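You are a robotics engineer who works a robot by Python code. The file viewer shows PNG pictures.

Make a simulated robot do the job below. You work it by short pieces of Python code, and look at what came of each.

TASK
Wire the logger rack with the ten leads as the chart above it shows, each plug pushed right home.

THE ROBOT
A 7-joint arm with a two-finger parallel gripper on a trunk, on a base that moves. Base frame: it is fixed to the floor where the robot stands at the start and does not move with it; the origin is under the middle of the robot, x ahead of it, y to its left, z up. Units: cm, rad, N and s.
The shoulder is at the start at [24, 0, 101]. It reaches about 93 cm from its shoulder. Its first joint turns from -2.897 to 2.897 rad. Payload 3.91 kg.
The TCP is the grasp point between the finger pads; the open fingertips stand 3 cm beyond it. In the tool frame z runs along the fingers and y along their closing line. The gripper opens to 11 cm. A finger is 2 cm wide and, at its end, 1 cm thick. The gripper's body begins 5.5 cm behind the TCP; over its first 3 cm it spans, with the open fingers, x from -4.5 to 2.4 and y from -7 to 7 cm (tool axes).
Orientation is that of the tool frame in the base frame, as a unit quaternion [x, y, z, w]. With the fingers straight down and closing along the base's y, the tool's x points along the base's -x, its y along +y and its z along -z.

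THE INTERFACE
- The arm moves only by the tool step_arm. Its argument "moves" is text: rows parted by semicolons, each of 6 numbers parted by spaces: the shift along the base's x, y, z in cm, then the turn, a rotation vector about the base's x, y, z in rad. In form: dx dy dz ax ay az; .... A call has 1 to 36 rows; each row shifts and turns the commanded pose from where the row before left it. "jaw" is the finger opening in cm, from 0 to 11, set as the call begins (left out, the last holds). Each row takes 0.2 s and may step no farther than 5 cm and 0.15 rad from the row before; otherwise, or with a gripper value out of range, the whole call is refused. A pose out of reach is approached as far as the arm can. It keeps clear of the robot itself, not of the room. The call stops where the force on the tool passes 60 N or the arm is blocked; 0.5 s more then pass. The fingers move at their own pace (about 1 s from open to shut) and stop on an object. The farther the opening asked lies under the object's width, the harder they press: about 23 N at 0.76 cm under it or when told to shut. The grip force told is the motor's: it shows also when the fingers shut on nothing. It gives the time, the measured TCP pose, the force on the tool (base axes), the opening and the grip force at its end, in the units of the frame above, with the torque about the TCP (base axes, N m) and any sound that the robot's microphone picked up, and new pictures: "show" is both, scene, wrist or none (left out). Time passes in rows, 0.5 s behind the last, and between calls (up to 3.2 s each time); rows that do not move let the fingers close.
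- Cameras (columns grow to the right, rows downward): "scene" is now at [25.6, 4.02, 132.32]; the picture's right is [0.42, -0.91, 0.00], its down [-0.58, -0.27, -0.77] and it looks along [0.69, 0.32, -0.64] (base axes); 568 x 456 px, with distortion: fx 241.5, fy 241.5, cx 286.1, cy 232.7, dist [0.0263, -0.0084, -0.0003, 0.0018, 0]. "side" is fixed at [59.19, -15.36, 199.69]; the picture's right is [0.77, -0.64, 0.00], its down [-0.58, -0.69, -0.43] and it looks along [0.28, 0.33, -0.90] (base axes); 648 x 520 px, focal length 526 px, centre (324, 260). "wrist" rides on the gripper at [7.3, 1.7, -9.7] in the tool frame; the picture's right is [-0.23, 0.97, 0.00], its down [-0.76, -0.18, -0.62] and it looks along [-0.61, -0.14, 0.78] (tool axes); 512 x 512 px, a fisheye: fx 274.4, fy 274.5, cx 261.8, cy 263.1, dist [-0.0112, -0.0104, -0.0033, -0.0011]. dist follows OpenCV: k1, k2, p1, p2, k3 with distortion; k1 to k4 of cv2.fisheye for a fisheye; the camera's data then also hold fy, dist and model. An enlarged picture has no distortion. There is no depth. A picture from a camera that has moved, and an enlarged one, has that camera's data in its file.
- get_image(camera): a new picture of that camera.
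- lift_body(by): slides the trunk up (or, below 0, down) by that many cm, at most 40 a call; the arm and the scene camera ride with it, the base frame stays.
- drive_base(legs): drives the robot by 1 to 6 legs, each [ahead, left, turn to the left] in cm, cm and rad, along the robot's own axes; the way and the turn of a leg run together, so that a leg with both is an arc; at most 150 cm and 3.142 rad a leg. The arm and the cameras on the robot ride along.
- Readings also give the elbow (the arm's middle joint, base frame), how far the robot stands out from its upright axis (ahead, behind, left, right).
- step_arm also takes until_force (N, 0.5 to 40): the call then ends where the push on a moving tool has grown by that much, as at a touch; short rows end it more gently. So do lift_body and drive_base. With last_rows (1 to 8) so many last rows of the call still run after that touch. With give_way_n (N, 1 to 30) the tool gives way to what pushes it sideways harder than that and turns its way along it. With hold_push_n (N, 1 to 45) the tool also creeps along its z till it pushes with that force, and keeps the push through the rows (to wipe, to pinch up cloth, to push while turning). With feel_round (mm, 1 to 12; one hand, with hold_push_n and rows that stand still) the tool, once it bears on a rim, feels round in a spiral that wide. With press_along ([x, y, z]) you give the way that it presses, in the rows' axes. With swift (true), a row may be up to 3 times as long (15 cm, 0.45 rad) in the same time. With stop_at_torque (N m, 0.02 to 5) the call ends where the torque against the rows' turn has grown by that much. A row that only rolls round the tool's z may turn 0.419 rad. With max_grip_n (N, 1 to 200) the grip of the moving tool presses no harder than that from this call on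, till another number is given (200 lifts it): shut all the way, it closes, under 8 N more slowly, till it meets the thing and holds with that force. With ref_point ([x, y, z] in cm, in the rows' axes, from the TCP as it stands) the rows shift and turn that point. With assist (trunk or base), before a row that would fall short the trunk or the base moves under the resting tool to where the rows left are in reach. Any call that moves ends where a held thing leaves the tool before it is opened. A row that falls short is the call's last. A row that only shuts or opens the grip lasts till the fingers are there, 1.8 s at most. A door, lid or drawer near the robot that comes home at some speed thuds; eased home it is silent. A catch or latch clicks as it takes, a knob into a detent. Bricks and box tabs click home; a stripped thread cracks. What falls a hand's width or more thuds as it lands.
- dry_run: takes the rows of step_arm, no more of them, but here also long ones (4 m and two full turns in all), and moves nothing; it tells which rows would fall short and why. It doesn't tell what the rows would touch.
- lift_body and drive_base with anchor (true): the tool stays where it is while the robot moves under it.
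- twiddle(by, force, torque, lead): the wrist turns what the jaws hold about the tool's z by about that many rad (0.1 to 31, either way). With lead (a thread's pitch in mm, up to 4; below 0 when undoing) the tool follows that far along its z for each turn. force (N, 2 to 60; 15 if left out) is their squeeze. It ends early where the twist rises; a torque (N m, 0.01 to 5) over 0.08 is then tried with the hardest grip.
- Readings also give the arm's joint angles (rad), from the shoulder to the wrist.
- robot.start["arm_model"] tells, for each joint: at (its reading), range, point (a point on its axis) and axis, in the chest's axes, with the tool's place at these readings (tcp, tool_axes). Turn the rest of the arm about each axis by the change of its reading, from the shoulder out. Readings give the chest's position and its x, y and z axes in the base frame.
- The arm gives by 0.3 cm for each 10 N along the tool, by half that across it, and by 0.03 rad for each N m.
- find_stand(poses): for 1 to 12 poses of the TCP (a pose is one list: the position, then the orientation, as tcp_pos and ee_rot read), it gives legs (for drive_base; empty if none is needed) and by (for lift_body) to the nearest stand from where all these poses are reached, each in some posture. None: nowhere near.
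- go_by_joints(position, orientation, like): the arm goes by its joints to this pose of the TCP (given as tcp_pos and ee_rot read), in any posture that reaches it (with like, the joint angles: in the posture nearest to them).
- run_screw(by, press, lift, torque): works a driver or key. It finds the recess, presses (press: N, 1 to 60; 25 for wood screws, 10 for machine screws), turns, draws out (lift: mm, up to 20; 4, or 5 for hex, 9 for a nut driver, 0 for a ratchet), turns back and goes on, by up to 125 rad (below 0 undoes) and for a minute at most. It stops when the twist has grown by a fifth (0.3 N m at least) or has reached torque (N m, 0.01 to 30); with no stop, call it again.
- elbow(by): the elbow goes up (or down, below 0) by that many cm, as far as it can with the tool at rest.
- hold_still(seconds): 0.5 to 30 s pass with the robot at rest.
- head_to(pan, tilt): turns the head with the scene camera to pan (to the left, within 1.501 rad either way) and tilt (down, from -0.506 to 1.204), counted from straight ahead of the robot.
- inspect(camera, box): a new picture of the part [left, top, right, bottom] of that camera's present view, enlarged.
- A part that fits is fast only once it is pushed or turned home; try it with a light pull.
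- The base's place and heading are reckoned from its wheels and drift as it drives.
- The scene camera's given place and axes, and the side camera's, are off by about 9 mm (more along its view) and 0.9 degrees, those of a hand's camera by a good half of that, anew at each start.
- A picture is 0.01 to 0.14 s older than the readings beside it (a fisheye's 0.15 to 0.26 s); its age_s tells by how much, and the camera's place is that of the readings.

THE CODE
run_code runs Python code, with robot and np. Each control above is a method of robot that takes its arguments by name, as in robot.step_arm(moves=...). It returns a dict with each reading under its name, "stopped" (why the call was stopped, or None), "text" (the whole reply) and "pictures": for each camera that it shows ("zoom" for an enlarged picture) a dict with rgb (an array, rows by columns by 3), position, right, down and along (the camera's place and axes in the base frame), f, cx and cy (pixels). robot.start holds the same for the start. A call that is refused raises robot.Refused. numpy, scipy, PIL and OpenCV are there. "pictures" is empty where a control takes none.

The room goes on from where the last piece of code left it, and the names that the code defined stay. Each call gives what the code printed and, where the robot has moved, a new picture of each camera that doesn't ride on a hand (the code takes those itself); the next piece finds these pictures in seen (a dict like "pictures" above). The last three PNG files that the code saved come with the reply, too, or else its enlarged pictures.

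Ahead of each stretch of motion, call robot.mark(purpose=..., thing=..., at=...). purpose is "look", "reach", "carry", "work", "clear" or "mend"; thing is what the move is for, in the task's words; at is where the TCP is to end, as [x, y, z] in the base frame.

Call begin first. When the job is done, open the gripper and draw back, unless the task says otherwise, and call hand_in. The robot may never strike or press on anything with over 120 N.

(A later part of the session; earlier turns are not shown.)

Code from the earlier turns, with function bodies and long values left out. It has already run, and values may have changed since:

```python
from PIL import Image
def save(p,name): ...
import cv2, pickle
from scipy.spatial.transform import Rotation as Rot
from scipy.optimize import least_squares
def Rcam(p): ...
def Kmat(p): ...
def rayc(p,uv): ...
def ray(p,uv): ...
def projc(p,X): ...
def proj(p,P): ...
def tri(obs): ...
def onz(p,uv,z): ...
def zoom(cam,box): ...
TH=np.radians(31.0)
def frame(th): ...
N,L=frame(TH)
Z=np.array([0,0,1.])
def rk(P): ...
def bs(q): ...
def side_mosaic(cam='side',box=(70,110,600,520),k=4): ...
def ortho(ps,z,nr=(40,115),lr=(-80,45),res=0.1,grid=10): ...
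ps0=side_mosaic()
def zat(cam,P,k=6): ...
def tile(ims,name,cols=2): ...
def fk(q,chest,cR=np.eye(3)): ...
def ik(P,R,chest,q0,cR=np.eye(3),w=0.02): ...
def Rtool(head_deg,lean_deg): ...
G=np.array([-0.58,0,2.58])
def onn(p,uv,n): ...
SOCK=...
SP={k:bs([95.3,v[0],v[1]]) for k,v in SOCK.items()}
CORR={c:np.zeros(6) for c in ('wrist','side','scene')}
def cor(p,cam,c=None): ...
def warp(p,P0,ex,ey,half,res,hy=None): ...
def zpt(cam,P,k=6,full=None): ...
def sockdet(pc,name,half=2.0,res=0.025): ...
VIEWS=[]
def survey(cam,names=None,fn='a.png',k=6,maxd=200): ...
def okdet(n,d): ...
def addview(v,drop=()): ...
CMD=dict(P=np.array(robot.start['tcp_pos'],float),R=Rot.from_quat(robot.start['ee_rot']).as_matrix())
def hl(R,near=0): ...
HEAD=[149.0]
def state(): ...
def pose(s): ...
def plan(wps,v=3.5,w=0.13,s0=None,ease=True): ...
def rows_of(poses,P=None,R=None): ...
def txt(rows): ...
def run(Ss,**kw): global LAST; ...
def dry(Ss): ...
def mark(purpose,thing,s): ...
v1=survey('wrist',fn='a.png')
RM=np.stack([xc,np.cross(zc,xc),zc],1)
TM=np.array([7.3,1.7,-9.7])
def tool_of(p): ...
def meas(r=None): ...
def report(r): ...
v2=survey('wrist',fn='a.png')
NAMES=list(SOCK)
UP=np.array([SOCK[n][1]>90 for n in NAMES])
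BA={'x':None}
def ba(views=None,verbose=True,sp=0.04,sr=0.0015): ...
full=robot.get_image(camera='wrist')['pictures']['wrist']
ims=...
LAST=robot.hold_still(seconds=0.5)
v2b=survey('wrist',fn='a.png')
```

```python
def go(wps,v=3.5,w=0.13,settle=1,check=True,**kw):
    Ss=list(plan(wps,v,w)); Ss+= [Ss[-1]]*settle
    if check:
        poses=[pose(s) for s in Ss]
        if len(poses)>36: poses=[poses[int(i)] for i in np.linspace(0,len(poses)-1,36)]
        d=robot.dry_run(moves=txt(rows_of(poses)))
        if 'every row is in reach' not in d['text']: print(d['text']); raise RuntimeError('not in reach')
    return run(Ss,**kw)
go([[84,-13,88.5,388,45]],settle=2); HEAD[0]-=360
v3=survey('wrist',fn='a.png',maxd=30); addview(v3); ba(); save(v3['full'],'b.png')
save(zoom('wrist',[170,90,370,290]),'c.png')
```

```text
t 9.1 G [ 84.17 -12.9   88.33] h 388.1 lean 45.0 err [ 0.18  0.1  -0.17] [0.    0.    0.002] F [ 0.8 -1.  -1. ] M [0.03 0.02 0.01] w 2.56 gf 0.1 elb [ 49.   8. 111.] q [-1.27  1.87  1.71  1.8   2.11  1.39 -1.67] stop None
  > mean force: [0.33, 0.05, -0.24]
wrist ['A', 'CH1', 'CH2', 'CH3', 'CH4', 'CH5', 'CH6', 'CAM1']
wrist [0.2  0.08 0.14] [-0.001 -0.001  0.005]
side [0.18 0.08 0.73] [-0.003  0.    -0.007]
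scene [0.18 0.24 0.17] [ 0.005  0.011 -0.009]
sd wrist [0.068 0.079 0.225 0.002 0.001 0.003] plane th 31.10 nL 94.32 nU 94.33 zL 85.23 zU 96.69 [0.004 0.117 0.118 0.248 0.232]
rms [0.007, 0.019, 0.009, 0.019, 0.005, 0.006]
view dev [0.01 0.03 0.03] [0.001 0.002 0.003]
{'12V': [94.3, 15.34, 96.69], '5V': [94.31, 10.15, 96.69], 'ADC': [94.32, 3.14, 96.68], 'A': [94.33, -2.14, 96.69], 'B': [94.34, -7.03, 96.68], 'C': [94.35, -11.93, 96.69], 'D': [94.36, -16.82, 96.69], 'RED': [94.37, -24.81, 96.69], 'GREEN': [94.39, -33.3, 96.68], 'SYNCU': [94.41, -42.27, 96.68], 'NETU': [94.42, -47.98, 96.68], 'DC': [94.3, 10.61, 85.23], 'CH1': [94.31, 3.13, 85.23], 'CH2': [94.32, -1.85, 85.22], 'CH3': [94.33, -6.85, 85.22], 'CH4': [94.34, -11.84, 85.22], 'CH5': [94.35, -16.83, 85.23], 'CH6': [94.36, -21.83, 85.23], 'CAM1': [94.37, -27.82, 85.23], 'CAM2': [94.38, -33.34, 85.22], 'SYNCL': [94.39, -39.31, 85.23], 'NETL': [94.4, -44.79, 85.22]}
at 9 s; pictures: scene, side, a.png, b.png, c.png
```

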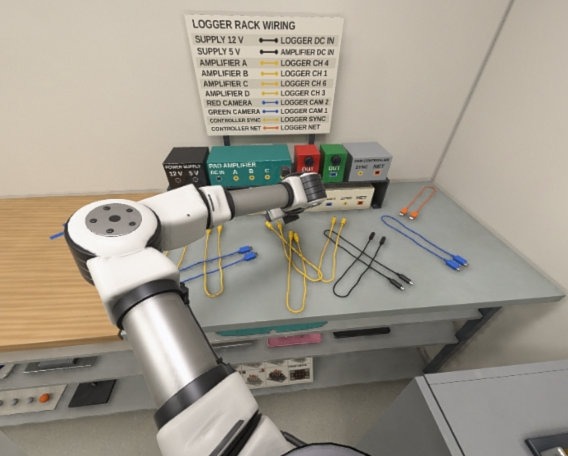

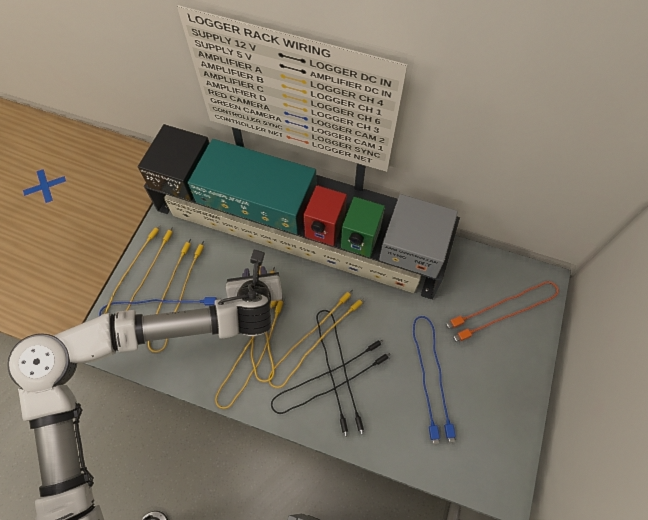

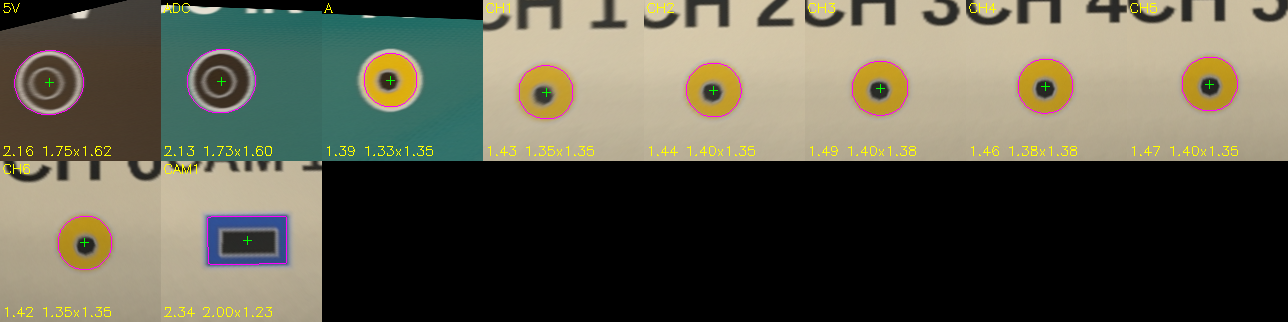

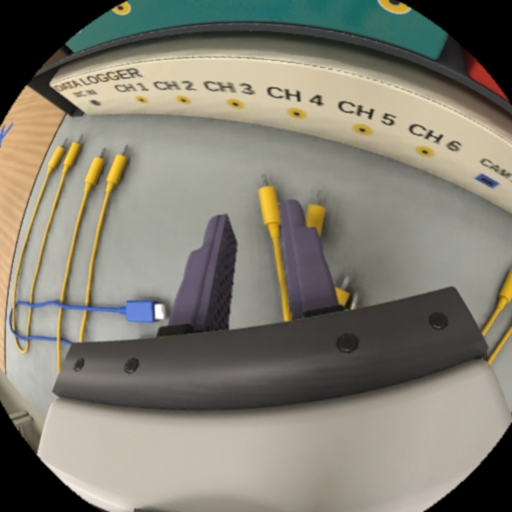

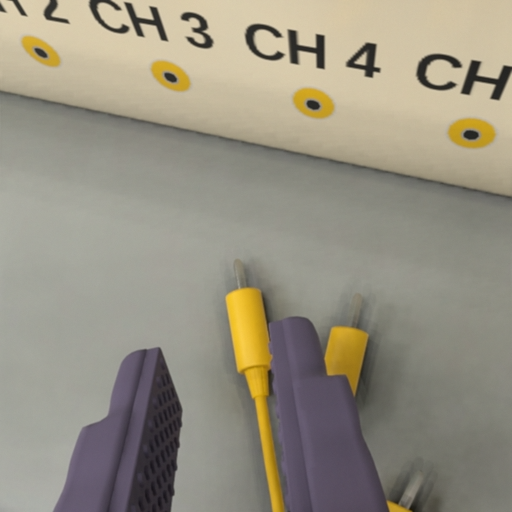

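```python
def intool(p,c=None):  # corrected picture with its pose in the tool frame
    q=dict(p); q['position']=TM.copy(); q['right'],q['down'],q['along']=RM.T; return cor(q,'wrist',c)
pl=zoom('wrist',[90,200,220,330]); pr=zoom('wrist',[340,170,470,300])
for p,s in((pl,-1),(pr,1)):
    print(proj(intool(p),[[1,s*5.485,3],[-1,s*5.485,3]]))
pf=zoom('wrist',[200,170,320,290]); im=cv2.resize(pf['rgb'],None,fx=2,fy=2,interpolation=cv2.INTER_CUBIC)
for s in(-1,1):
    for x in (1,-1):
        a,b=proj(intool(pf),[[x,s*1.28,3],[x,s*1.28,-2]])*2; cv2.line(im,tuple(a.astype(int)),tuple(b.astype(int)),(0,255,0),1)
    a,b=proj(intool(pf),[[1,s*1.28,3],[-1,s*1.28,3]])*2; cv2.line(im,tuple(a.astype(int)),tuple(b.astype(int)),(0,255,0),1)
    a,b=proj(intool(pf),[[1,s*1.28,3],[1,s*2.28,3]])*2; cv2.line(im,tuple(a.astype(int)),tuple(b.astype(int)),(0,255,0),1)
Image.fromarray(im).save('a.png')
pz=zoom('wrist',[225,160,310,245]); save(pz,'b.png')
```

```text
[[304.783 135.422]
 [355.788 226.539]]
[[ 56.557 146.453]
 [ 56.764 238.737]]
at 9 s; pictures: a.png, b.png
```

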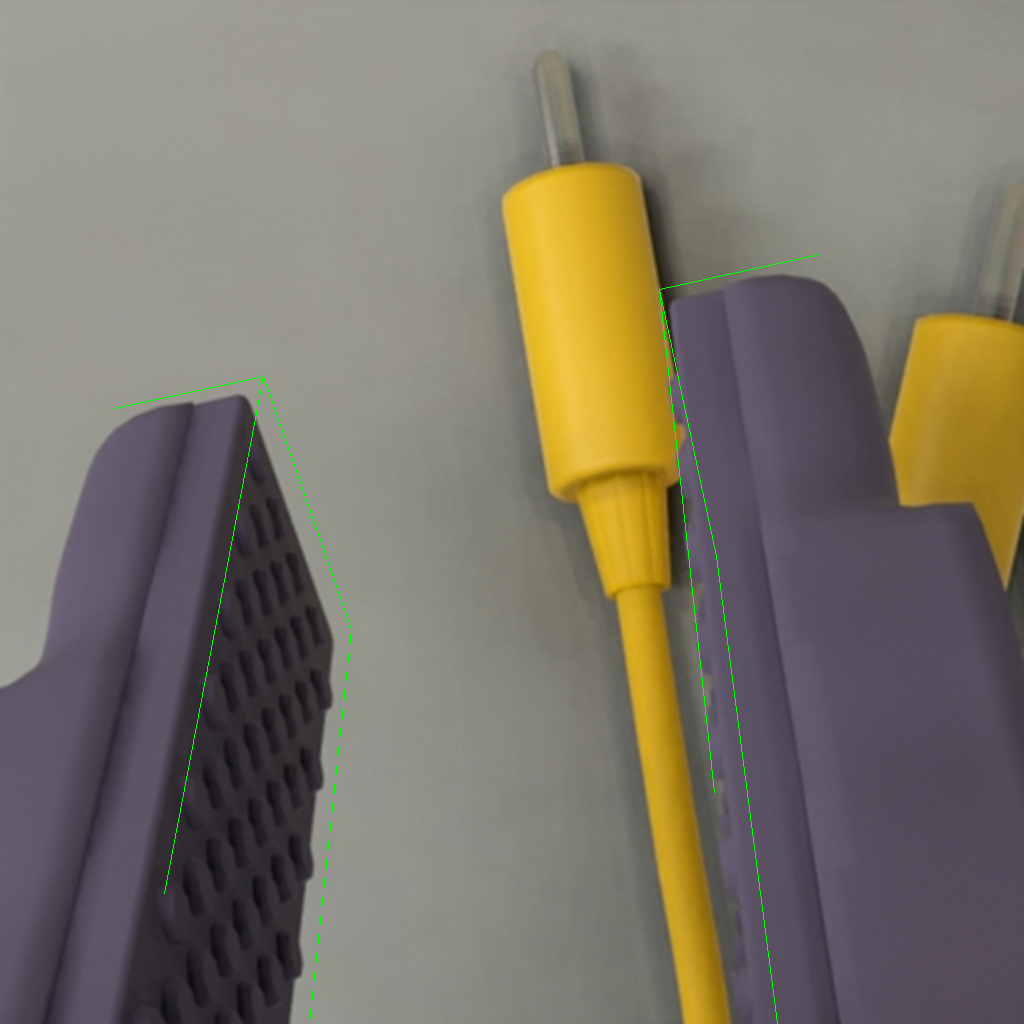

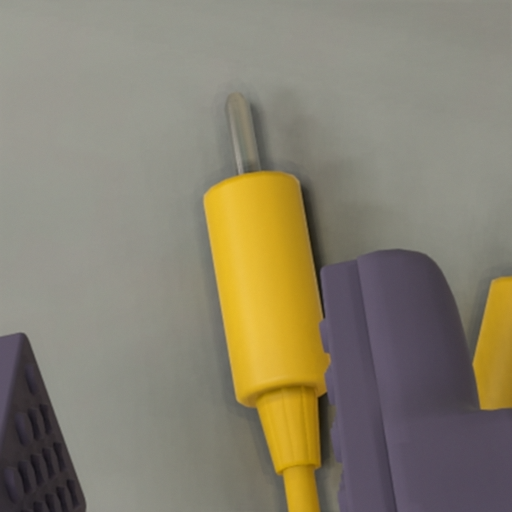

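```python
FOBS=[(rayc(pl,(294.5,145))[0],1,-1,10.97),(rayc(pl,(343.5,232))[0],-1,-1,10.97),(rayc(pr,(66,149))[0],1,1,10.97),(rayc(pf,(123,197.5))[0],1,-1,2.56),(rayc(pf,(166.5,320))[0],-1,-1,2.56),(rayc(pf,(335.5,150))[0],1,1,2.56)]
def fres(c,d):
    R=RM@Rot.from_rotvec(c[3:]).as_matrix(); t=TM+RM@c[:3]
    return np.concatenate([np.cross((np.array([x*d[1],s*(w/2+d[0]),d[2]])-t)@R,r) for r,x,s,w in FOBS])
def ba(views=None,verbose=True,sp=0.04,sr=0.0015):
    views=views or VIEWS; nS=len(NAMES); wv=[i for i,v in enumerate(views) if v['cam']=='wrist']; o=26+3*nS
    def unpack(x):
        c={'wrist':x[0:6],'side':x[6:12],'scene':x[12:18]}; th,nL,nU,zL,zU=x[18:23]; s=x[26:o].reshape(nS,3); d=x[o:].reshape(-1,6)
        n_,l_=frame(th); P=(np.where(UP,nU,nL)+s[:,0])[:,None]*n_+s[:,1:2]*l_+(np.where(UP,zU,zL)+s[:,2])[:,None]*Z
        return c,P,s,d
    pre=[]
    for v in views:
        U,_,Vt=np.linalg.svd(Rcam(v['pose'])); pre.append((U@Vt,v['pose']['position'],[NAMES.index(n) for n in v['det']],np.array([d['ray'] for d in v['det'].values()]).reshape(-1,3)))
    def res(x,full=False):
        c,P,s,d=unpack(x); out=[]; per=[]
        for i,v in enumerate(views):
            R,t,idx,rays=pre[i]; cc=c[v['cam']]+(d[wv.index(i)] if i in wv else 0)
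            X=(P[idx]-(t+R@cc[:3]))@(R@Rot.from_rotvec(cc[3:]).as_matrix()); e=np.cross(X,rays); dist=np.linalg.norm(X,axis=1)[:,None]
            out.append((e/(0.012+0.0002*dist)).ravel()); per.append(np.linalg.norm(e,axis=1))
        if full: return per
        out+=[fres(c['wrist'],x[23:26])/0.02,(x[23:26]-[.08,.97,2.97])/[.04,.03,.04],c['wrist']/np.r_[[.4]*3,[.007]*3],c['side']/np.r_[[.8]*3,[.012]*3],c['scene']/np.r_[[.8]*3,[.012]*3],s[:,0]/np.where(UP,.03,.01),s[:,2]/np.where(UP,.02,.01),(d/np.r_[[sp]*3,[sr]*3]).ravel(),(s[:,1]-[SOCK[n][0] for n in NAMES])/50]
        return np.concatenate(out)
    x0=np.r_[np.zeros(18),TH,94.3,94.3,85.2,96.7,.08,1,3,np.array([[0,SP[n]@L,0] for n in NAMES]).ravel(),np.zeros(6*len(wv))]
    if BA['x'] is not None: x0[:o]=BA['x'][:o]
    s_=least_squares(res,x0,x_scale='jac'); BA['x']=s_.x; c,P,s,d=unpack(s_.x)
    sd=np.sqrt(np.diag(np.linalg.pinv(s_.jac.T@s_.jac)))
    for k in c: CORR[k]=c[k].copy()
    for n,p in zip(NAMES,P): SP[n]=p
    print('wrist',c['wrist'][:3].round(3),(1000*c['wrist'][3:]).round(1),'plane th %.2f nL %.2f nU %.2f zL %.2f zU %.2f'%(np.degrees(s_.x[18]),*s_.x[19:23]))
    if verbose:
        print('sd',sd[:6].round(3),sd[18:23].round(3),'finger',s_.x[23:26],fres(c['wrist'],s_.x[23:26]).std())
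        print('rms',[round(float(np.sqrt(np.mean(e**2))),3) for e in res(s_.x,True) if len(e)]); print('view dev',np.abs(d[:,:3]).max(1).round(2),(1000*np.abs(d[:,3:]).max(1)).round(1))
        print({n:rk(SP[n]).round(2).tolist() for n in NAMES})
BA['x']=None; ba()
from scipy.ndimage import map_coordinates
DIM={'y':[1.3,3.0,1.3],'k':[1.3,3.0,1.3],'b':[2.0,3.0,1.1],'o':[2.0,2.9,1.4]}   # width, length, height
def plugpts(t,dim):
    w,l,h=dim
    if t in 'yk':
        a=np.linspace(0,2*np.pi,48,endpoint=False); return np.concatenate([np.stack([np.full_like(a,x),r*np.cos(a),r*np.sin(a)],1) for x,r in((0,w/2-.04),(-.04,w/2),(-l+.04,w/2),(-l,w/2-.04))])
    rr=0.15; u=np.array([[i,j,k] for i in(0,.5,1) for j in(0,.5,1) for k in(0,.5,1) if i+j+k>0]); u=u/np.linalg.norm(u,axis=1)[:,None]*rr
    return np.concatenate([(np.array([l/2-rr,w/2-rr,h/2-rr])+u)*[a,b,c]-[l/2,0,0] for a in(1,-1) for b in(1,-1) for c in(1,-1)])
def plugR(h,pitch=0,roll=0): return Rot.from_euler('ZYX',[TH+np.radians(h),-np.radians(pitch),np.radians(roll)]).as_matrix()
def likel(rgb,t):
    f=cv2.GaussianBlur(rgb.astype(np.float32),(0,0),0.8); r,g,b=f[...,0],f[...,1],f[...,2]; s=f.sum(-1)+20
    fing=((b-g)/s>0.025)&((r-g)/s>0.0)&((b-r)/s<0.13)
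    if t=='y': m=np.clip(((r+g)/2-b)/s/0.30,0,1)
    elif t=='o': m=np.clip((r-(g+b)/2)/s/0.34,0,1)
    elif t=='b': m=np.clip((b-r)/s/0.28,0,1)
    else: m=np.clip((125-f.mean(-1))/70,0,1)*(~fing)
    return m,fing
def fitplug(pics,t,x0,free=(0,1,3),dim=None,freedim=(),fn='a.png',rng=(0.35,0.15,0.08,0.05),prior=None):
    # x: front-face centre n,l,z, heading, pitch, roll; pics are corrected pictures
    x=np.r_[np.array(x0,float),np.zeros(6-len(x0)),dim or DIM[t]]; idx=list(free)+[6+i for i in freedim]; xs=x.copy()
    Ls=[likel(p['rgb'],t) for p in pics]
    def pts(x): return bs(x[:3])+plugpts(t,x[6:])@plugR(*x[3:6]).T
    for rg in rng:
        con=[]
        for p,(m,fg) in zip(pics,Ls):
            uv=proj(p,pts(x)); hi=cv2.convexHull(uv.astype(np.float32),returnPoints=False)[:,0]; cen=uv.mean(0); sc=p['f']/((bs(x[:3])-p['position'])@p['along']); cc=[]
            for i,j in zip(hi,np.roll(hi,-1)):
                e=uv[j]-uv[i]; ln=np.linalg.norm(e)
                if ln<1e-3: continue
                nn=np.array([e[1],-e[0]])/ln; nn*=np.sign(nn@(uv[i]-cen)); k=int(ln/(0.08*sc)+np.random.RandomState(i).rand())
                for a in (np.arange(k)+.5)/max(k,1):
                    q=uv[i]+a*e; ss=np.arange(-max(rg*sc,4),max(rg*sc,4)+.1,.5); Q=q+ss[:,None]*nn-.5
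                    if Q.min()<0 or Q[:,0].max()>m.shape[1]-1 or Q[:,1].max()>m.shape[0]-1: continue
                    pr_=map_coordinates(m,[Q[:,1],Q[:,0]],order=1)
                    if map_coordinates(fg.astype(float),[Q[:,1],Q[:,0]],order=0).mean()>0.12: continue
                    cr=np.where((pr_[:-1]>=.5)&(pr_[1:]<.5))[0]
                    if not len(cr): continue
                    c_=cr[np.argmin(np.abs(ss[cr]))]; s_=ss[c_]+.5*(pr_[c_]-.5)/(pr_[c_]-pr_[c_+1]); cc.append((i,j,a,*nn,*(q+s_*nn),sc))
            con.append(np.array(cc).reshape(-1,8))
        def f(y):
            xx=x.copy(); xx[idx]=y; P=pts(xx); out=[]
            for p,c in zip(pics,con):
                uv=proj(p,P); q=uv[c[:,0].astype(int)]*(1-c[:,2:3])+uv[c[:,1].astype(int)]*c[:,2:3]; out.append(((q-c[:,5:7])*c[:,3:5]).sum(1)/c[:,7])
            out.append((y-xs[idx])*np.array([.01,.01,.01,.0005,.001,.001,.01,.01,.01] if prior is None else prior)[idx]); return np.concatenate(out)
        s=least_squares(f,x[idx],loss='cauchy',f_scale=max(rg/6,0.012)); x[idx]=s.x
    ims=[]
    for p,c in zip(pics,con):
        im=p['rgb'].astype(np.uint8).copy(); uv=proj(p,pts(x))-.5; cv2.polylines(im,[cv2.convexHull((uv*16).astype(np.int32))],True,(255,0,255),1,cv2.LINE_AA,4)
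        for q in c[:,5:7]: cv2.circle(im,(int(q[0]),int(q[1])),1,(0,255,0),-1)
        tp=proj(p,bs(x[:3])+plugR(*x[3:6])[:,0]*PIN[t]); cv2.drawMarker(im,(int(tp[0]),int(tp[1])),(255,0,0),0,9); ims.append(im)
    if fn: tile(ims,fn,min(3,len(ims)))
    print('plug',x[:3].round(2),'h %.1f pitch %.1f roll %.1f'%tuple(x[3:6]),'dim',x[6:].round(2),'n',[len(c) for c in con],'med %.3f'%np.median(np.abs(s.fun))); FIT['ims']=ims
    return x
FIT={}; PIN={'y':1.25,'k':1.1,'b':1.05,'o':1.2}
def best(ps,cam,P):
    P=np.array(P); sc=[]
    for p in ps:
        u,v=proj(cor(p,cam),P); h,w=p['rgb'].shape[:2]; sc.append(min(u,v,w-u,h-v))
    return cor(ps[int(np.argmax(sc))],cam)
pc=cor(pz,'wrist'); ps_=best(ps0,'side',bs([87.5,-11,82.5])); pcs=cor(zpt('scene',bs([87.5,-11,82.5]),6),'scene')
x=fitplug([pc,ps_,pcs],'y',[88.6,-10.8,82.6,28],free=(0,1,2,3),freedim=(0,1),rng=(0.7,0.35,0.15,0.08,0.05))
```

```text
wrist [0.215 0.009 0.402] [ 0.3 -0.7  5.8] plane th 31.05 nL 94.45 nU 94.45 zL 84.94 zU 96.42
sd [0.019 0.034 0.059 0.001 0.001 0.002] [0.002 0.075 0.076 0.092 0.078] finger [0.076 0.952 2.952] 0.007595221070843805
rms [0.007, 0.019, 0.01, 0.019, 0.005, 0.006]
view dev [0.   0.03 0.03] [0.8 2.5 2.7]
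{'12V': [94.43, 15.4, 96.42], '5V': [94.44, 10.2, 96.42], 'ADC': [94.44, 3.18, 96.42], 'A': [94.45, -2.11, 96.42], 'B': [94.45, -7.01, 96.42], 'C': [94.46, -11.92, 96.42], 'D': [94.46, -16.82, 96.42], 'RED': [94.47, -24.83, 96.42], 'GREEN': [94.48, -33.33, 96.41], 'SYNCU': [94.49, -42.31, 96.42], 'NETU': [94.49, -48.03, 96.41], 'DC': [94.44, 10.67, 84.94], 'CH1': [94.44, 3.18, 84.94], 'CH2': [94.45, -1.82, 84.94], 'CH3': [94.45, -6.82, 84.94], 'CH4': [94.46, -11.82, 84.94], 'CH5': [94.46, -16.83, 84.94], 'CH6': [94.47, -21.83, 84.94], 'CAM1': [94.47, -27.83, 84.94], 'CAM2': [94.48, -33.36, 84.94], 'SYNCL': [94.48, -39.34, 84.94], 'NETL': [94.49, -44.84, 84.94]}
plug [ 88.64 -10.95  82.53] h 27.6 pitch 0.0 roll 0.0 dim [1.34 2.81 1.3 ] n [72, 91, 87] med 0.007
at 9 s; pictures: a.png
```

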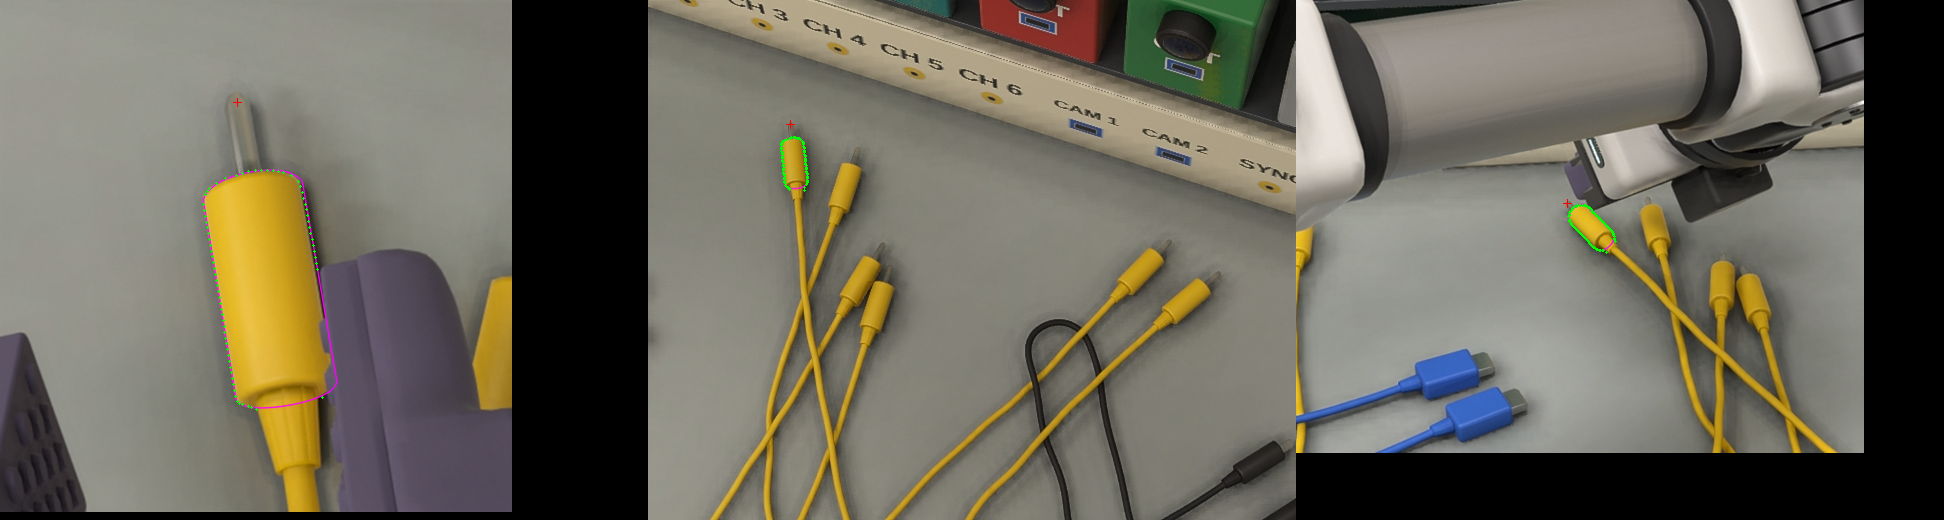

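```python
DIM['y']=[1.32,2.8,1.32]; PIN['y']=1.4; xY3a=x.copy()
ims=[]
for t,x0,fd in [('y',[89,-33.8,82.55,-25],(0,1)),('y',[89,8.0,82.55,0],(0,1)),('k',[59.8,-42.8,82.55,-150],(0,1)),('k',[80,-44.4,82.55,-40],(0,1)),('b',[64.2,-61.3,82.45,-158],(0,1,2)),('b',[77.2,-5.3,82.45,-74],(0,1,2)),('o',[89.7,-58.8,82.6,133],(0,1,2))]:
    P=bs(x0[:3])-1.4*plugR(x0[3])[:,0]
    x=fitplug([cor(zpt('side',P,8),'side'),cor(zpt('scene',P,8),'scene')],t,x0,free=(0,1,2,3),freedim=fd,rng=(0.9,0.5,0.25,0.15,0.08,0.05),fn=None)
    ims+=[i[i.shape[0]//2-110:i.shape[0]//2+110,i.shape[1]//2-130:i.shape[1]//2+130] for i in FIT['ims']]
tile(ims,'a.png',4)
```

```text
plug [ 89.08 -34.2   82.53] h -23.2 pitch 0.0 roll 0.0 dim [1.32 2.82 1.32] n [93, 86] med 0.005
plug [88.5   7.68 82.51] h 0.0 pitch 0.0 roll 0.0 dim [1.34 2.82 1.32] n [97, 37] med 0.004
plug [ 59.34 -43.21  82.25] h -149.0 pitch 0.0 roll 0.0 dim [1.49 2.86 1.3 ] n [48, 73] med 0.004
plug [ 80.1  -44.62  82.44] h -38.5 pitch 0.0 roll 0.0 dim [1.45 2.85 1.3 ] n [57, 85] med 0.017
plug [ 63.89 -61.72  82.48] h -155.1 pitch 0.0 roll 0.0 dim [1.78 2.72 1.18] n [107, 107] med 0.004
plug [76.75 -5.26 82.49] h -70.8 pitch 0.0 roll 0.0 dim [1.74 2.78 1.22] n [77, 104] med 0.006
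plug [ 90.14 -59.27  82.52] h 132.9 pitch 0.0 roll 0.0 dim [1.76 2.41 1.53] n [92, 79] med 0.005
at 9 s; pictures: a.png
```

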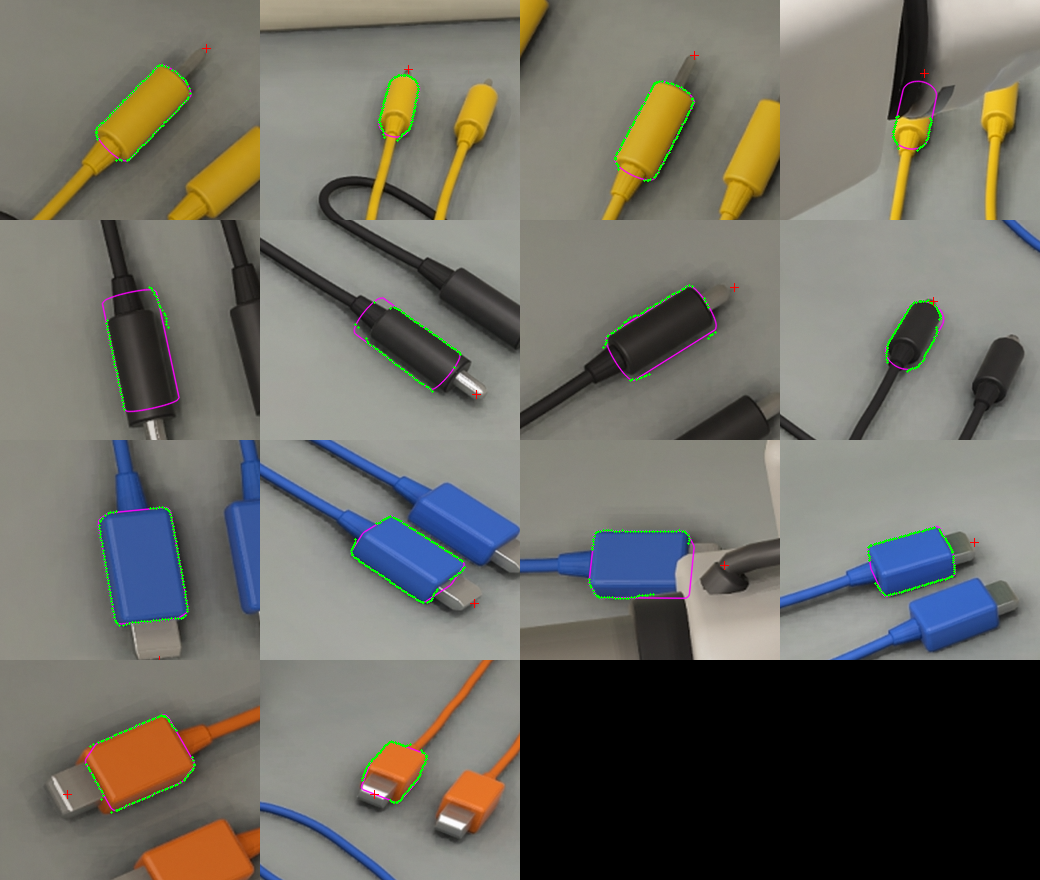

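```python
DIM.update(b=[1.76,2.75,1.2],o=[1.76,2.4,1.52],k=[1.25,3.0,1.25]); PIN.update(b=1.1,o=1.4,k=1.15); ZB=81.88
def dirn(h): return np.array([np.cos(np.radians(h)),np.sin(np.radians(h)),0])
def grasp_of(x,back=1.85,lean=45,clear=0.08):
    R=Rtool(x[3],lean); low=min((R@(np.array([a,0,3])-G))[2] for a in(1,-1))
    g=x[:3]-back*dirn(x[3]); return np.r_[g[:2],ZB+clear-low,x[3],lean]
def foot(pc,s,jaw,im=None,top=1.2):
    im=pc['rgb'].astype(np.uint8).copy() if im is None else im
    g=np.array(s[:3]); d=dirn(s[3]); e=dirn(s[3]+90); a=np.radians(s[4]); R=Rtool(s[3],s[4]); c0=(R@(np.array([-1,0,3])-G))@bs(d)
    for sg in(1,-1):
        for hh,(f,b),col in((0.05,(.05,-.05),(255,0,0)),(0.6,(min(.6/max(np.tan(abs(a)),.01),2),-.6*np.tan(a)),(0,255,0)),(top,(min(top/max(np.tan(abs(a)),.01),2),-top*np.tan(a)),(0,200,255))):
            q=np.array([g+d*(c0+u)+e*sg*w for u,w in((f,jaw/2),(f,jaw/2+1),(b,jaw/2+1),(b,jaw/2))]); q[:,2]=ZB+hh
            cv2.polylines(im,[(proj(pc,bs(q))*16).astype(np.int32)],True,col,1,cv2.LINE_AA,4)
    return im
sg=grasp_of(xY3a); print(sg)
xb=fitplug([ps_,pcs],'y',[88.4,-14.6,82.53,3],rng=(0.7,0.35,0.15,0.08),fn=None)
im=foot(ps_,sg,2.1); u,v=proj(ps_,bs(sg[:3])).astype(int)
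Image.fromarray(cv2.resize(im[v-80:v+100,u-70:u+110],None,fx=4,fy=4,interpolation=cv2.INTER_CUBIC)).save('a.png')
```

```text
[ 87.001 -11.806  82.554  27.606  45.   ]
plug [ 88.34 -15.01  82.53] h 4.6 pitch 0.0 roll 0.0 dim [1.32 2.8  1.32] n [94, 86] med 0.025
at 9 s; pictures: a.png
```

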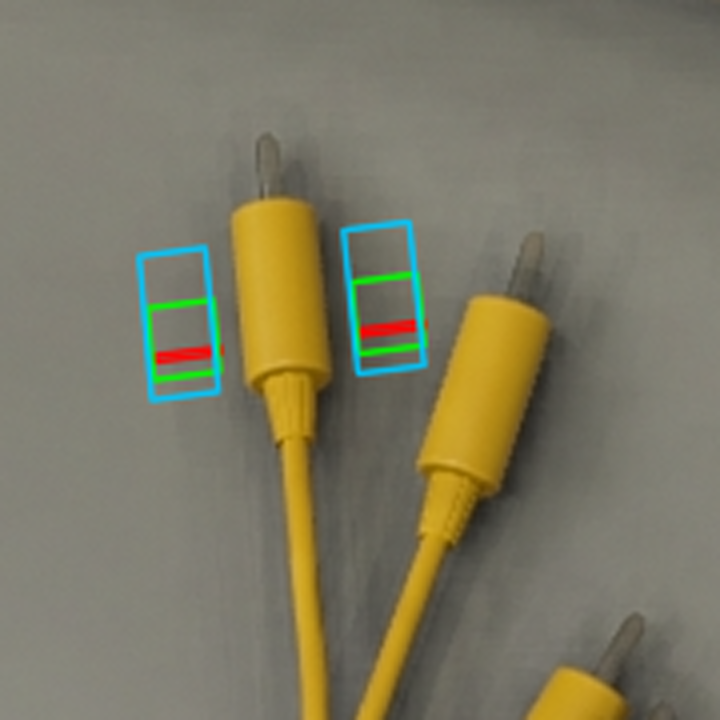

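```python
def err():
    P,R=meas(); h,a=hl(R,HEAD[0]); return np.r_[rk(P+R@G),h,a]-state()
def comp(s,k=1.0):
    e=err(); return np.array(s,float)-k*np.r_[e[:3],0,0]
s=comp(sg,0.7)
go([s+np.r_[-0.6*dirn(s[3])[:2],1.8,0,0],s],v=2.0,settle=2,jaw=2.2)
def wz(P,half=3.2):
    full=robot.get_image(camera='wrist')['pictures']['wrist']; d=np.linalg.norm(P-full['position'])
    return cor(zpt('wrist',P,min(6,512/(2*half/d*274)),full),'wrist')
pc=wz(bs(xY3a[:3]))
x=fitplug([pc],'y',xY3a[:4],free=(0,1,2,3),fn='a.png')
v=survey('wrist',fn='b.png',maxd=25); addview(v); ba()
```

```text
t 10.6 G [ 87.   -11.93  82.47] h 27.6 lean 44.9 err [ 0.13 -0.06 -0.2 ] [0.001 0.002 0.   ] F [-0.6  0.1  0.5] M [-0.05 -0.02  0.  ] w 2.17 gf 0.0 elb [ 50.   8. 107.] q [-1.23  1.78  1.8   1.7   2.2   1.31 -1.66] stop None
  > mean force: [-0.49, -0.11, 0.51]
plug [ 88.63 -11.04  82.56] h 27.2 pitch 0.0 roll 0.0 dim [1.32 2.8  1.32] n [89] med 0.004
wrist ['CH1', 'CH2', 'CH3', 'CH4', 'CH5', 'CH6']
wrist [0.212 0.001 0.414] [ 0.3 -0.6  5.7] plane th 31.01 nL 94.52 nU 94.52 zL 84.83 zU 96.34
sd [0.018 0.032 0.059 0.001 0.001 0.002] [0.002 0.057 0.062 0.078 0.07 ] finger [0.075 0.953 2.961] 0.0076298916797427506
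rms [0.007, 0.019, 0.01, 0.019, 0.004, 0.008, 0.005]
view dev [0.   0.02 0.07 0.05] [0.9 1.8 3.5 1.4]
{'12V': [94.51, 15.48, 96.34], '5V': [94.51, 10.27, 96.34], 'ADC': [94.51, 3.23, 96.34], 'A': [94.52, -2.08, 96.34], 'B': [94.52, -6.99, 96.34], 'C': [94.52, -11.91, 96.34], 'D': [94.52, -16.82, 96.34], 'RED': [94.52, -24.85, 96.34], 'GREEN': [94.53, -33.37, 96.34], 'SYNCU': [94.53, -42.39, 96.34], 'NETU': [94.53, -48.12, 96.34], 'DC': [94.52, 10.74, 84.83], 'CH1': [94.52, 3.22, 84.83], 'CH2': [94.52, -1.79, 84.83], 'CH3': [94.52, -6.8, 84.83], 'CH4': [94.52, -11.82, 84.83], 'CH5': [94.52, -16.84, 84.83], 'CH6': [94.52, -21.85, 84.83], 'CAM1': [94.53, -27.87, 84.83], 'CAM2': [94.53, -33.42, 84.83], 'SYNCL': [94.53, -39.41, 84.83], 'NETL': [94.53, -44.92, 84.83]}
at 11 s; pictures: scene, side, a.png, b.png
```

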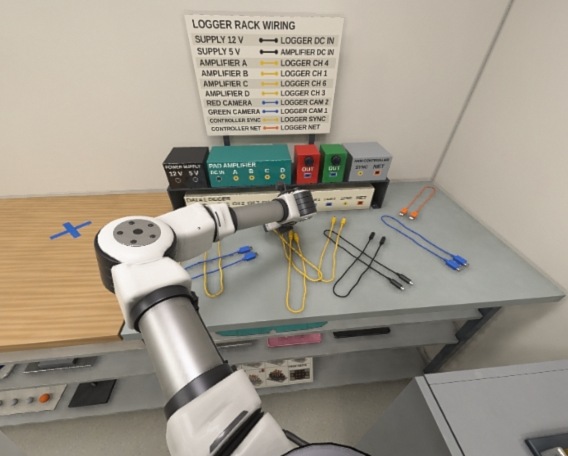

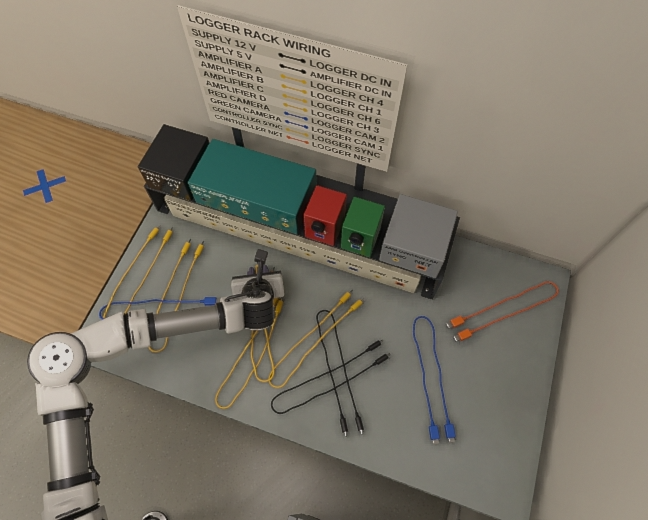

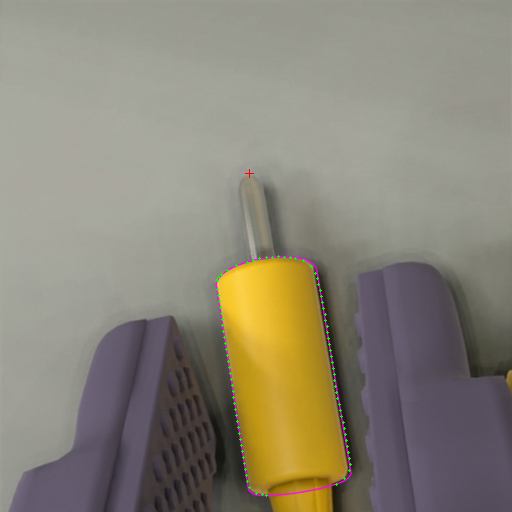

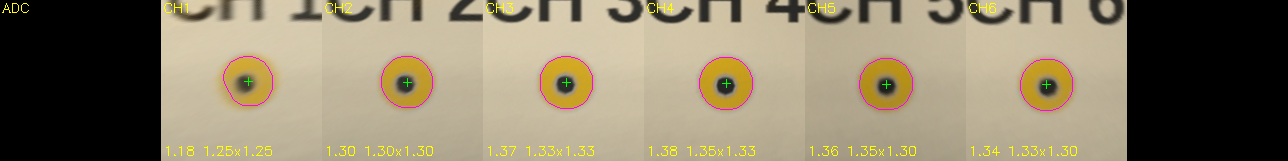

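```python
VIEWS[-1]['det'].pop('CH1',None)
def jaw(w,n=1,**kw):
    global LAST
    LAST=robot.step_arm(moves='; '.join(['0 0 0 0 0 0']*n),jaw=w,**kw); report(LAST); return LAST
jaw(0)
def inhand(t,back=1.85,free=(0,1,2,3,4),fn='a.png',x0=None,prior=None):
    P,R=meas(); h,a=hl(R,HEAD[0])
    if x0 is None: x0=np.r_[rk(P+R@HOLD['p']),h,np.degrees(np.arcsin((R@HOLD['d'])[2]))]
    pc=wz(bs(x0[:3])-0.5*bs(dirn(h)),2.6)
    x=fitplug([pc],t,x0,free=free,fn=fn,prior=prior)
    HOLD['p']=(bs(x[:3])-P)@R; HOLD['d']=plugR(*x[3:6])[:,0]@R
    print('in tool',HOLD['p'].round(3),HOLD['d'].round(3)); return x
HOLD={}
xh=inhand('y',x0=x[:4])
```

```text
t 11.4 G [ 86.99 -11.93  82.5 ] h 27.6 lean 45.0 err [ 0.12 -0.06 -0.18] [0.001 0.001 0.   ] F [ 0.6 -1.1 -0.1] M [-0.02  0.01 -0.04] w 1.15 gf 23.0 elb [ 50.   8. 107.] q [-1.23  1.78  1.8   1.7   2.2   1.31 -1.66] stop None
  > mean force: [0.02, -0.24, 0.8]
plug [ 88.66 -11.05  82.4 ] h 28.1 pitch -2.4 roll 0.0 dim [1.32 2.8  1.32] n [54] med 0.006
in tool [ 0.69  -0.012  3.985] [ 0.677 -0.009  0.736]
at 11 s; pictures: scene, side, a.png
```

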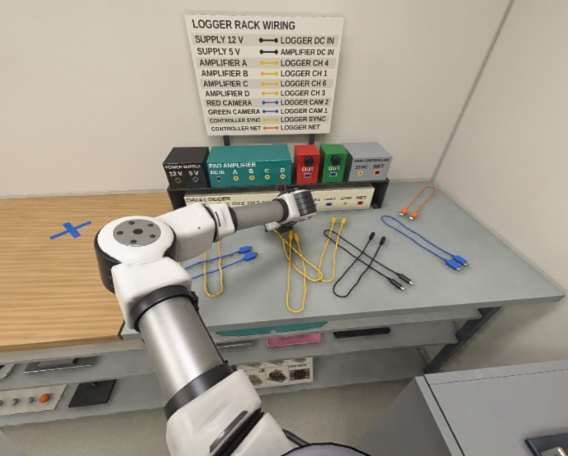

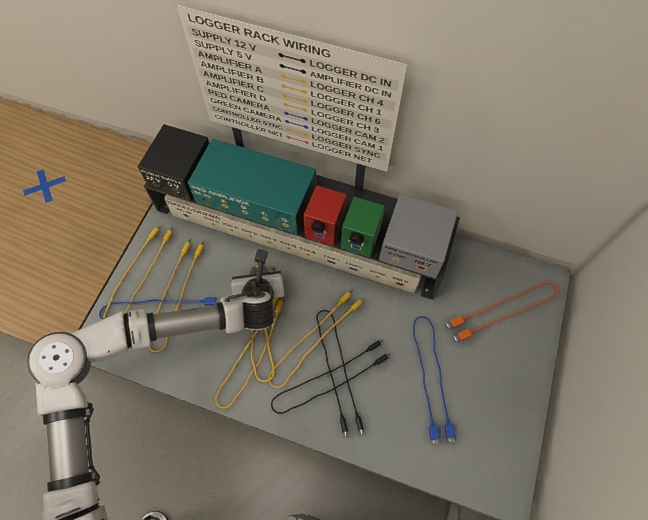

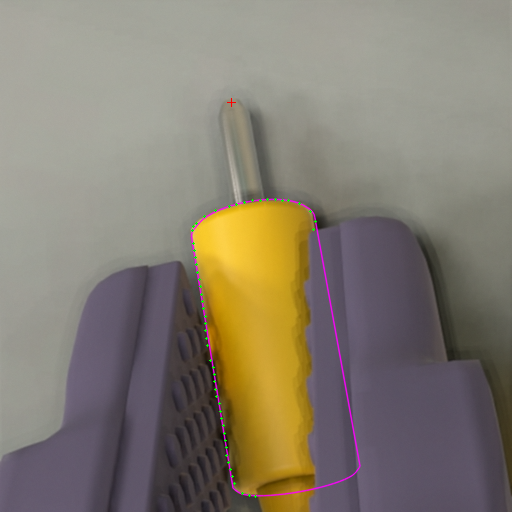

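```python
def handpic(p,lean=45):
    # raw wrist picture re-posed into the levelled hand frame (origin G; forward, left, up as n,l,z)
    P,R=pose([0,0,0,0,lean]); q=dict(p); q['position']=P+R@TM; q['right'],q['down'],q['along']=(R@RM).T; return cor(q,'wrist')
def handzoom(lean=45,c=(1.6,0,0),k=5):
    full=robot.get_image(camera='wrist')['pictures']['wrist']; u,v=proj(handpic(full,lean),bs(c)); w=512/k
    return handpic(zoom('wrist',[u-w/2,v-w/2,u+w/2,v+w/2]),lean)
def locate(names=None,fn='b.png',maxd=24,keep=True,drop=()):
    # tool state from the sockets in the wrist picture
    v=survey('wrist',names=names,fn=fn,maxd=maxd); v['det']={n:d for n,d in v['det'].items() if okdet(n,d) and n not in drop}
    P,R=tool_of(v['pose']); c=CORR['wrist']; Rm=RM@Rot.from_rotvec(c[3:]).as_matrix(); tm=TM+RM@c[:3]
    def f(y,full=False):
        R2=Rot.from_rotvec(y[3:]).as_matrix()@R; P2=P+y[:3]; e=[np.cross((SP[n]-P2-R2@tm)@(R2@Rm),d['ray']) for n,d in v['det'].items()]
        if full: return P2,R2,e
        return np.r_[np.ravel(e)/0.012,y[:3]/0.08,y[3:]/0.003]
    y=least_squares(f,np.zeros(6),loss='soft_l1',f_scale=2.5).x; P2,R2,e=f(y,True); h,a=hl(R2,HEAD[0]); s=np.r_[rk(P2+R2@G),h,a]
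    print('located',s.round(2),'shift',rk(P2+R2@G-P-R@G).round(2),{n:round(float(np.linalg.norm(k)),3) for n,k in zip(v['det'],e)})
    if keep and len(v['det'])>=2: VIEWS.append(v)
    LOC.update(P=P2,R=R2,s=s); return s
LOC={}
hp=handzoom(); HX=fitplug([hp],'y',[1.88,0,0.03,0,0],free=(0,1,3),fn='a.png'); HP0=hp
ba(verbose=False)
def insert_state(sock,t,gap,hx=None,lean=45):
    hx=HX if hx is None else hx; S_=rk(SP[sock]); h=-hx[3]+np.degrees(BA['x'][18]-TH); a=lean-hx[4]
    R0=Rtool(0,lean); R1=Rtool(h,a); tip=bs(hx[:3])+plugR(hx[3],hx[4])[:,0]*PIN[t]
    return np.r_[S_-[gap,0,0]-rk(R1@R0.T@tip),h,a]
s=insert_state('CH4','y',0.6); print(s)
mark('carry','yellow lead to LOGGER CH 4',s)
s=comp(s,0.8)
go([[88.2,-11.85,84.6,14,45],s],v=1.5,w=0.1,settle=2)
hp=handzoom(); hx=fitplug([hp],'y',HX[:5],free=(0,1,3),fn=None)
tile([HP0,FIT['ims'][0]],'a.png')
locate()
```

```text
plug [ 1.87 -0.01  0.03] h 0.0 pitch 0.0 roll 0.0 dim [1.32 2.8  1.32] n [55] med 0.006
wrist [0.212 0.001 0.414] [ 0.3 -0.6  5.7] plane th 31.02 nL 94.51 nU 94.51 zL 84.83 zU 96.34
[ 90.653 -11.805  84.8    -0.002  45.   ]
t 13.4 G [ 90.65 -11.73  84.79] h -0.2 lean 45.1 err [ 0.08  0.03 -0.15] [ 0.002 -0.001 -0.003] F [ 0.1  0.2 -0.1] M [ 0.02 -0.01  0.  ] w 1.14 gf 22.7 elb [ 47.  11. 107.] q [-1.36  1.77  1.74  1.65  2.08  0.9  -1.1 ] stop None
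  > mean force: [0.23, -0.05, -0.04]
plug [ 1.87 -0.01  0.03] h 0.2 pitch 0.0 roll 0.0 dim [1.32 2.8  1.32] n [55] med 0.006
located [ 90.74 -11.72  84.78  -0.01  45.13] shift [ 0.09  0.01 -0.01] {'B': 0.003, 'CH1': 0.003, 'CH2': 0.001, 'CH3': 0.005, 'CH4': 0.002, 'CH5': 0.001, 'CH6': 0.004}
at 13 s; pictures: scene, side, a.png, b.png
```

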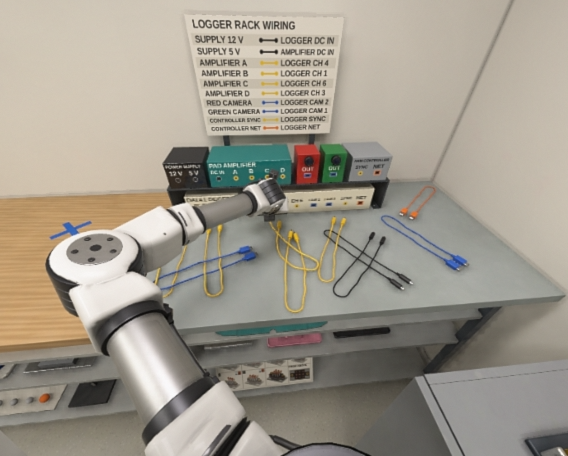

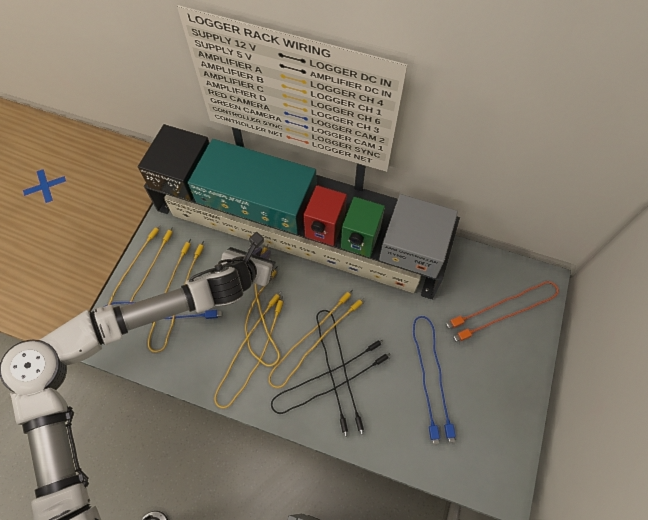

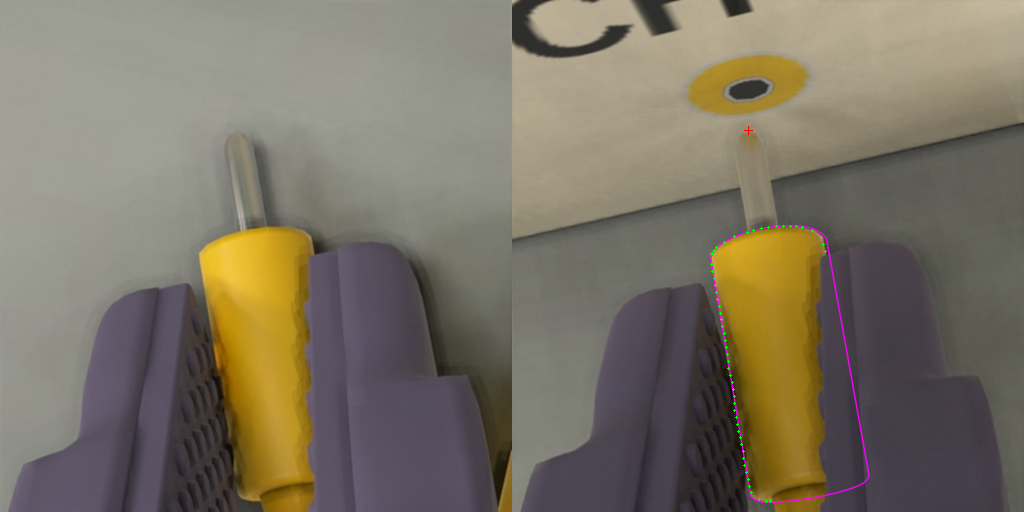

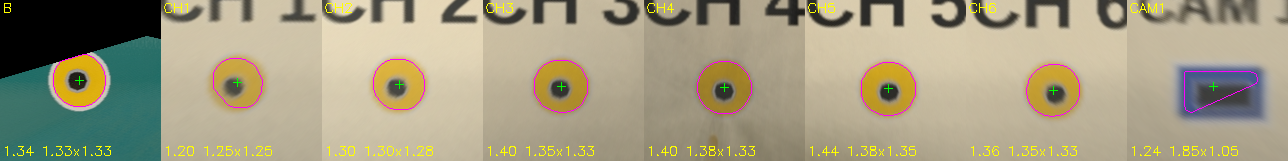

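```python
VIEWS[-1]['det'].pop('B',None); VIEWS[-1]['det'].pop('CH1',None)
def shift(rows,**kw):
    # rows of rack-axis shifts from the commanded pose
    global LAST
    rows=[np.r_[bs(r),0,0,0] for r in rows]; r=robot.step_arm(moves=txt(rows),**kw); LAST=r
    if r['stopped']: CMD['P']=meas()[0]
    else: CMD['P']=CMD['P']+np.sum(rows,0)[:3]
    report(r); return r
tgt=insert_state('CH4','y',0.0); d=tgt[:3]-LOC['s'][:3]; print(d)
mark('work','yellow plug into LOGGER CH 4',insert_state('CH4','y',-1.4))
r=shift([[0.15,d[1],d[2]],[0.1,0,0]]+[[0.15,0,0]]*11,until_force=6)
hp=handzoom(); hx=fitplug([hp],'y',HX[:5],free=(0,1,3),fn='a.png'); locate(keep=False,fn=None)
```

```text
[ 0.514 -0.084  0.02 ]
t 16.4 G [ 91.98 -11.84  85.01] h -0.4 lean 45.2 err [0. 0. 0.] [ 0.001 -0.004 -0.007] F [ 0.5 -0.8  2.4] M [-0.02 -0.09 -0.04] w 1.14 gf 23.2 elb [ 48.  11. 107.] q [-1.33  1.76  1.74  1.59  2.06  0.89 -1.06] stop stopped in row 12: the force on the tool changed by as much as was asked; the commanded pose now lies on the row's line, as far along as the tool got
  > stopped in row 12: the force on the tool changed by as much as was asked; the commanded pose now lies on the row's line, as far along as the tool got
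plug [ 1.87 -0.01  0.03] h 0.2 pitch 0.0 roll 0.0 dim [1.32 2.8  1.32] n [55] med 0.006
located [ 92.07 -11.83  84.9   -0.27  45.21] shift [ 0.08  0.01 -0.11] {'B': 0.004, 'C': 0.007, 'CH2': 0.003, 'CH3': 0.001, 'CH4': 0.014, 'CH5': 0.005, 'CH6': 0.005}
at 16 s; pictures: scene, side, a.png
```

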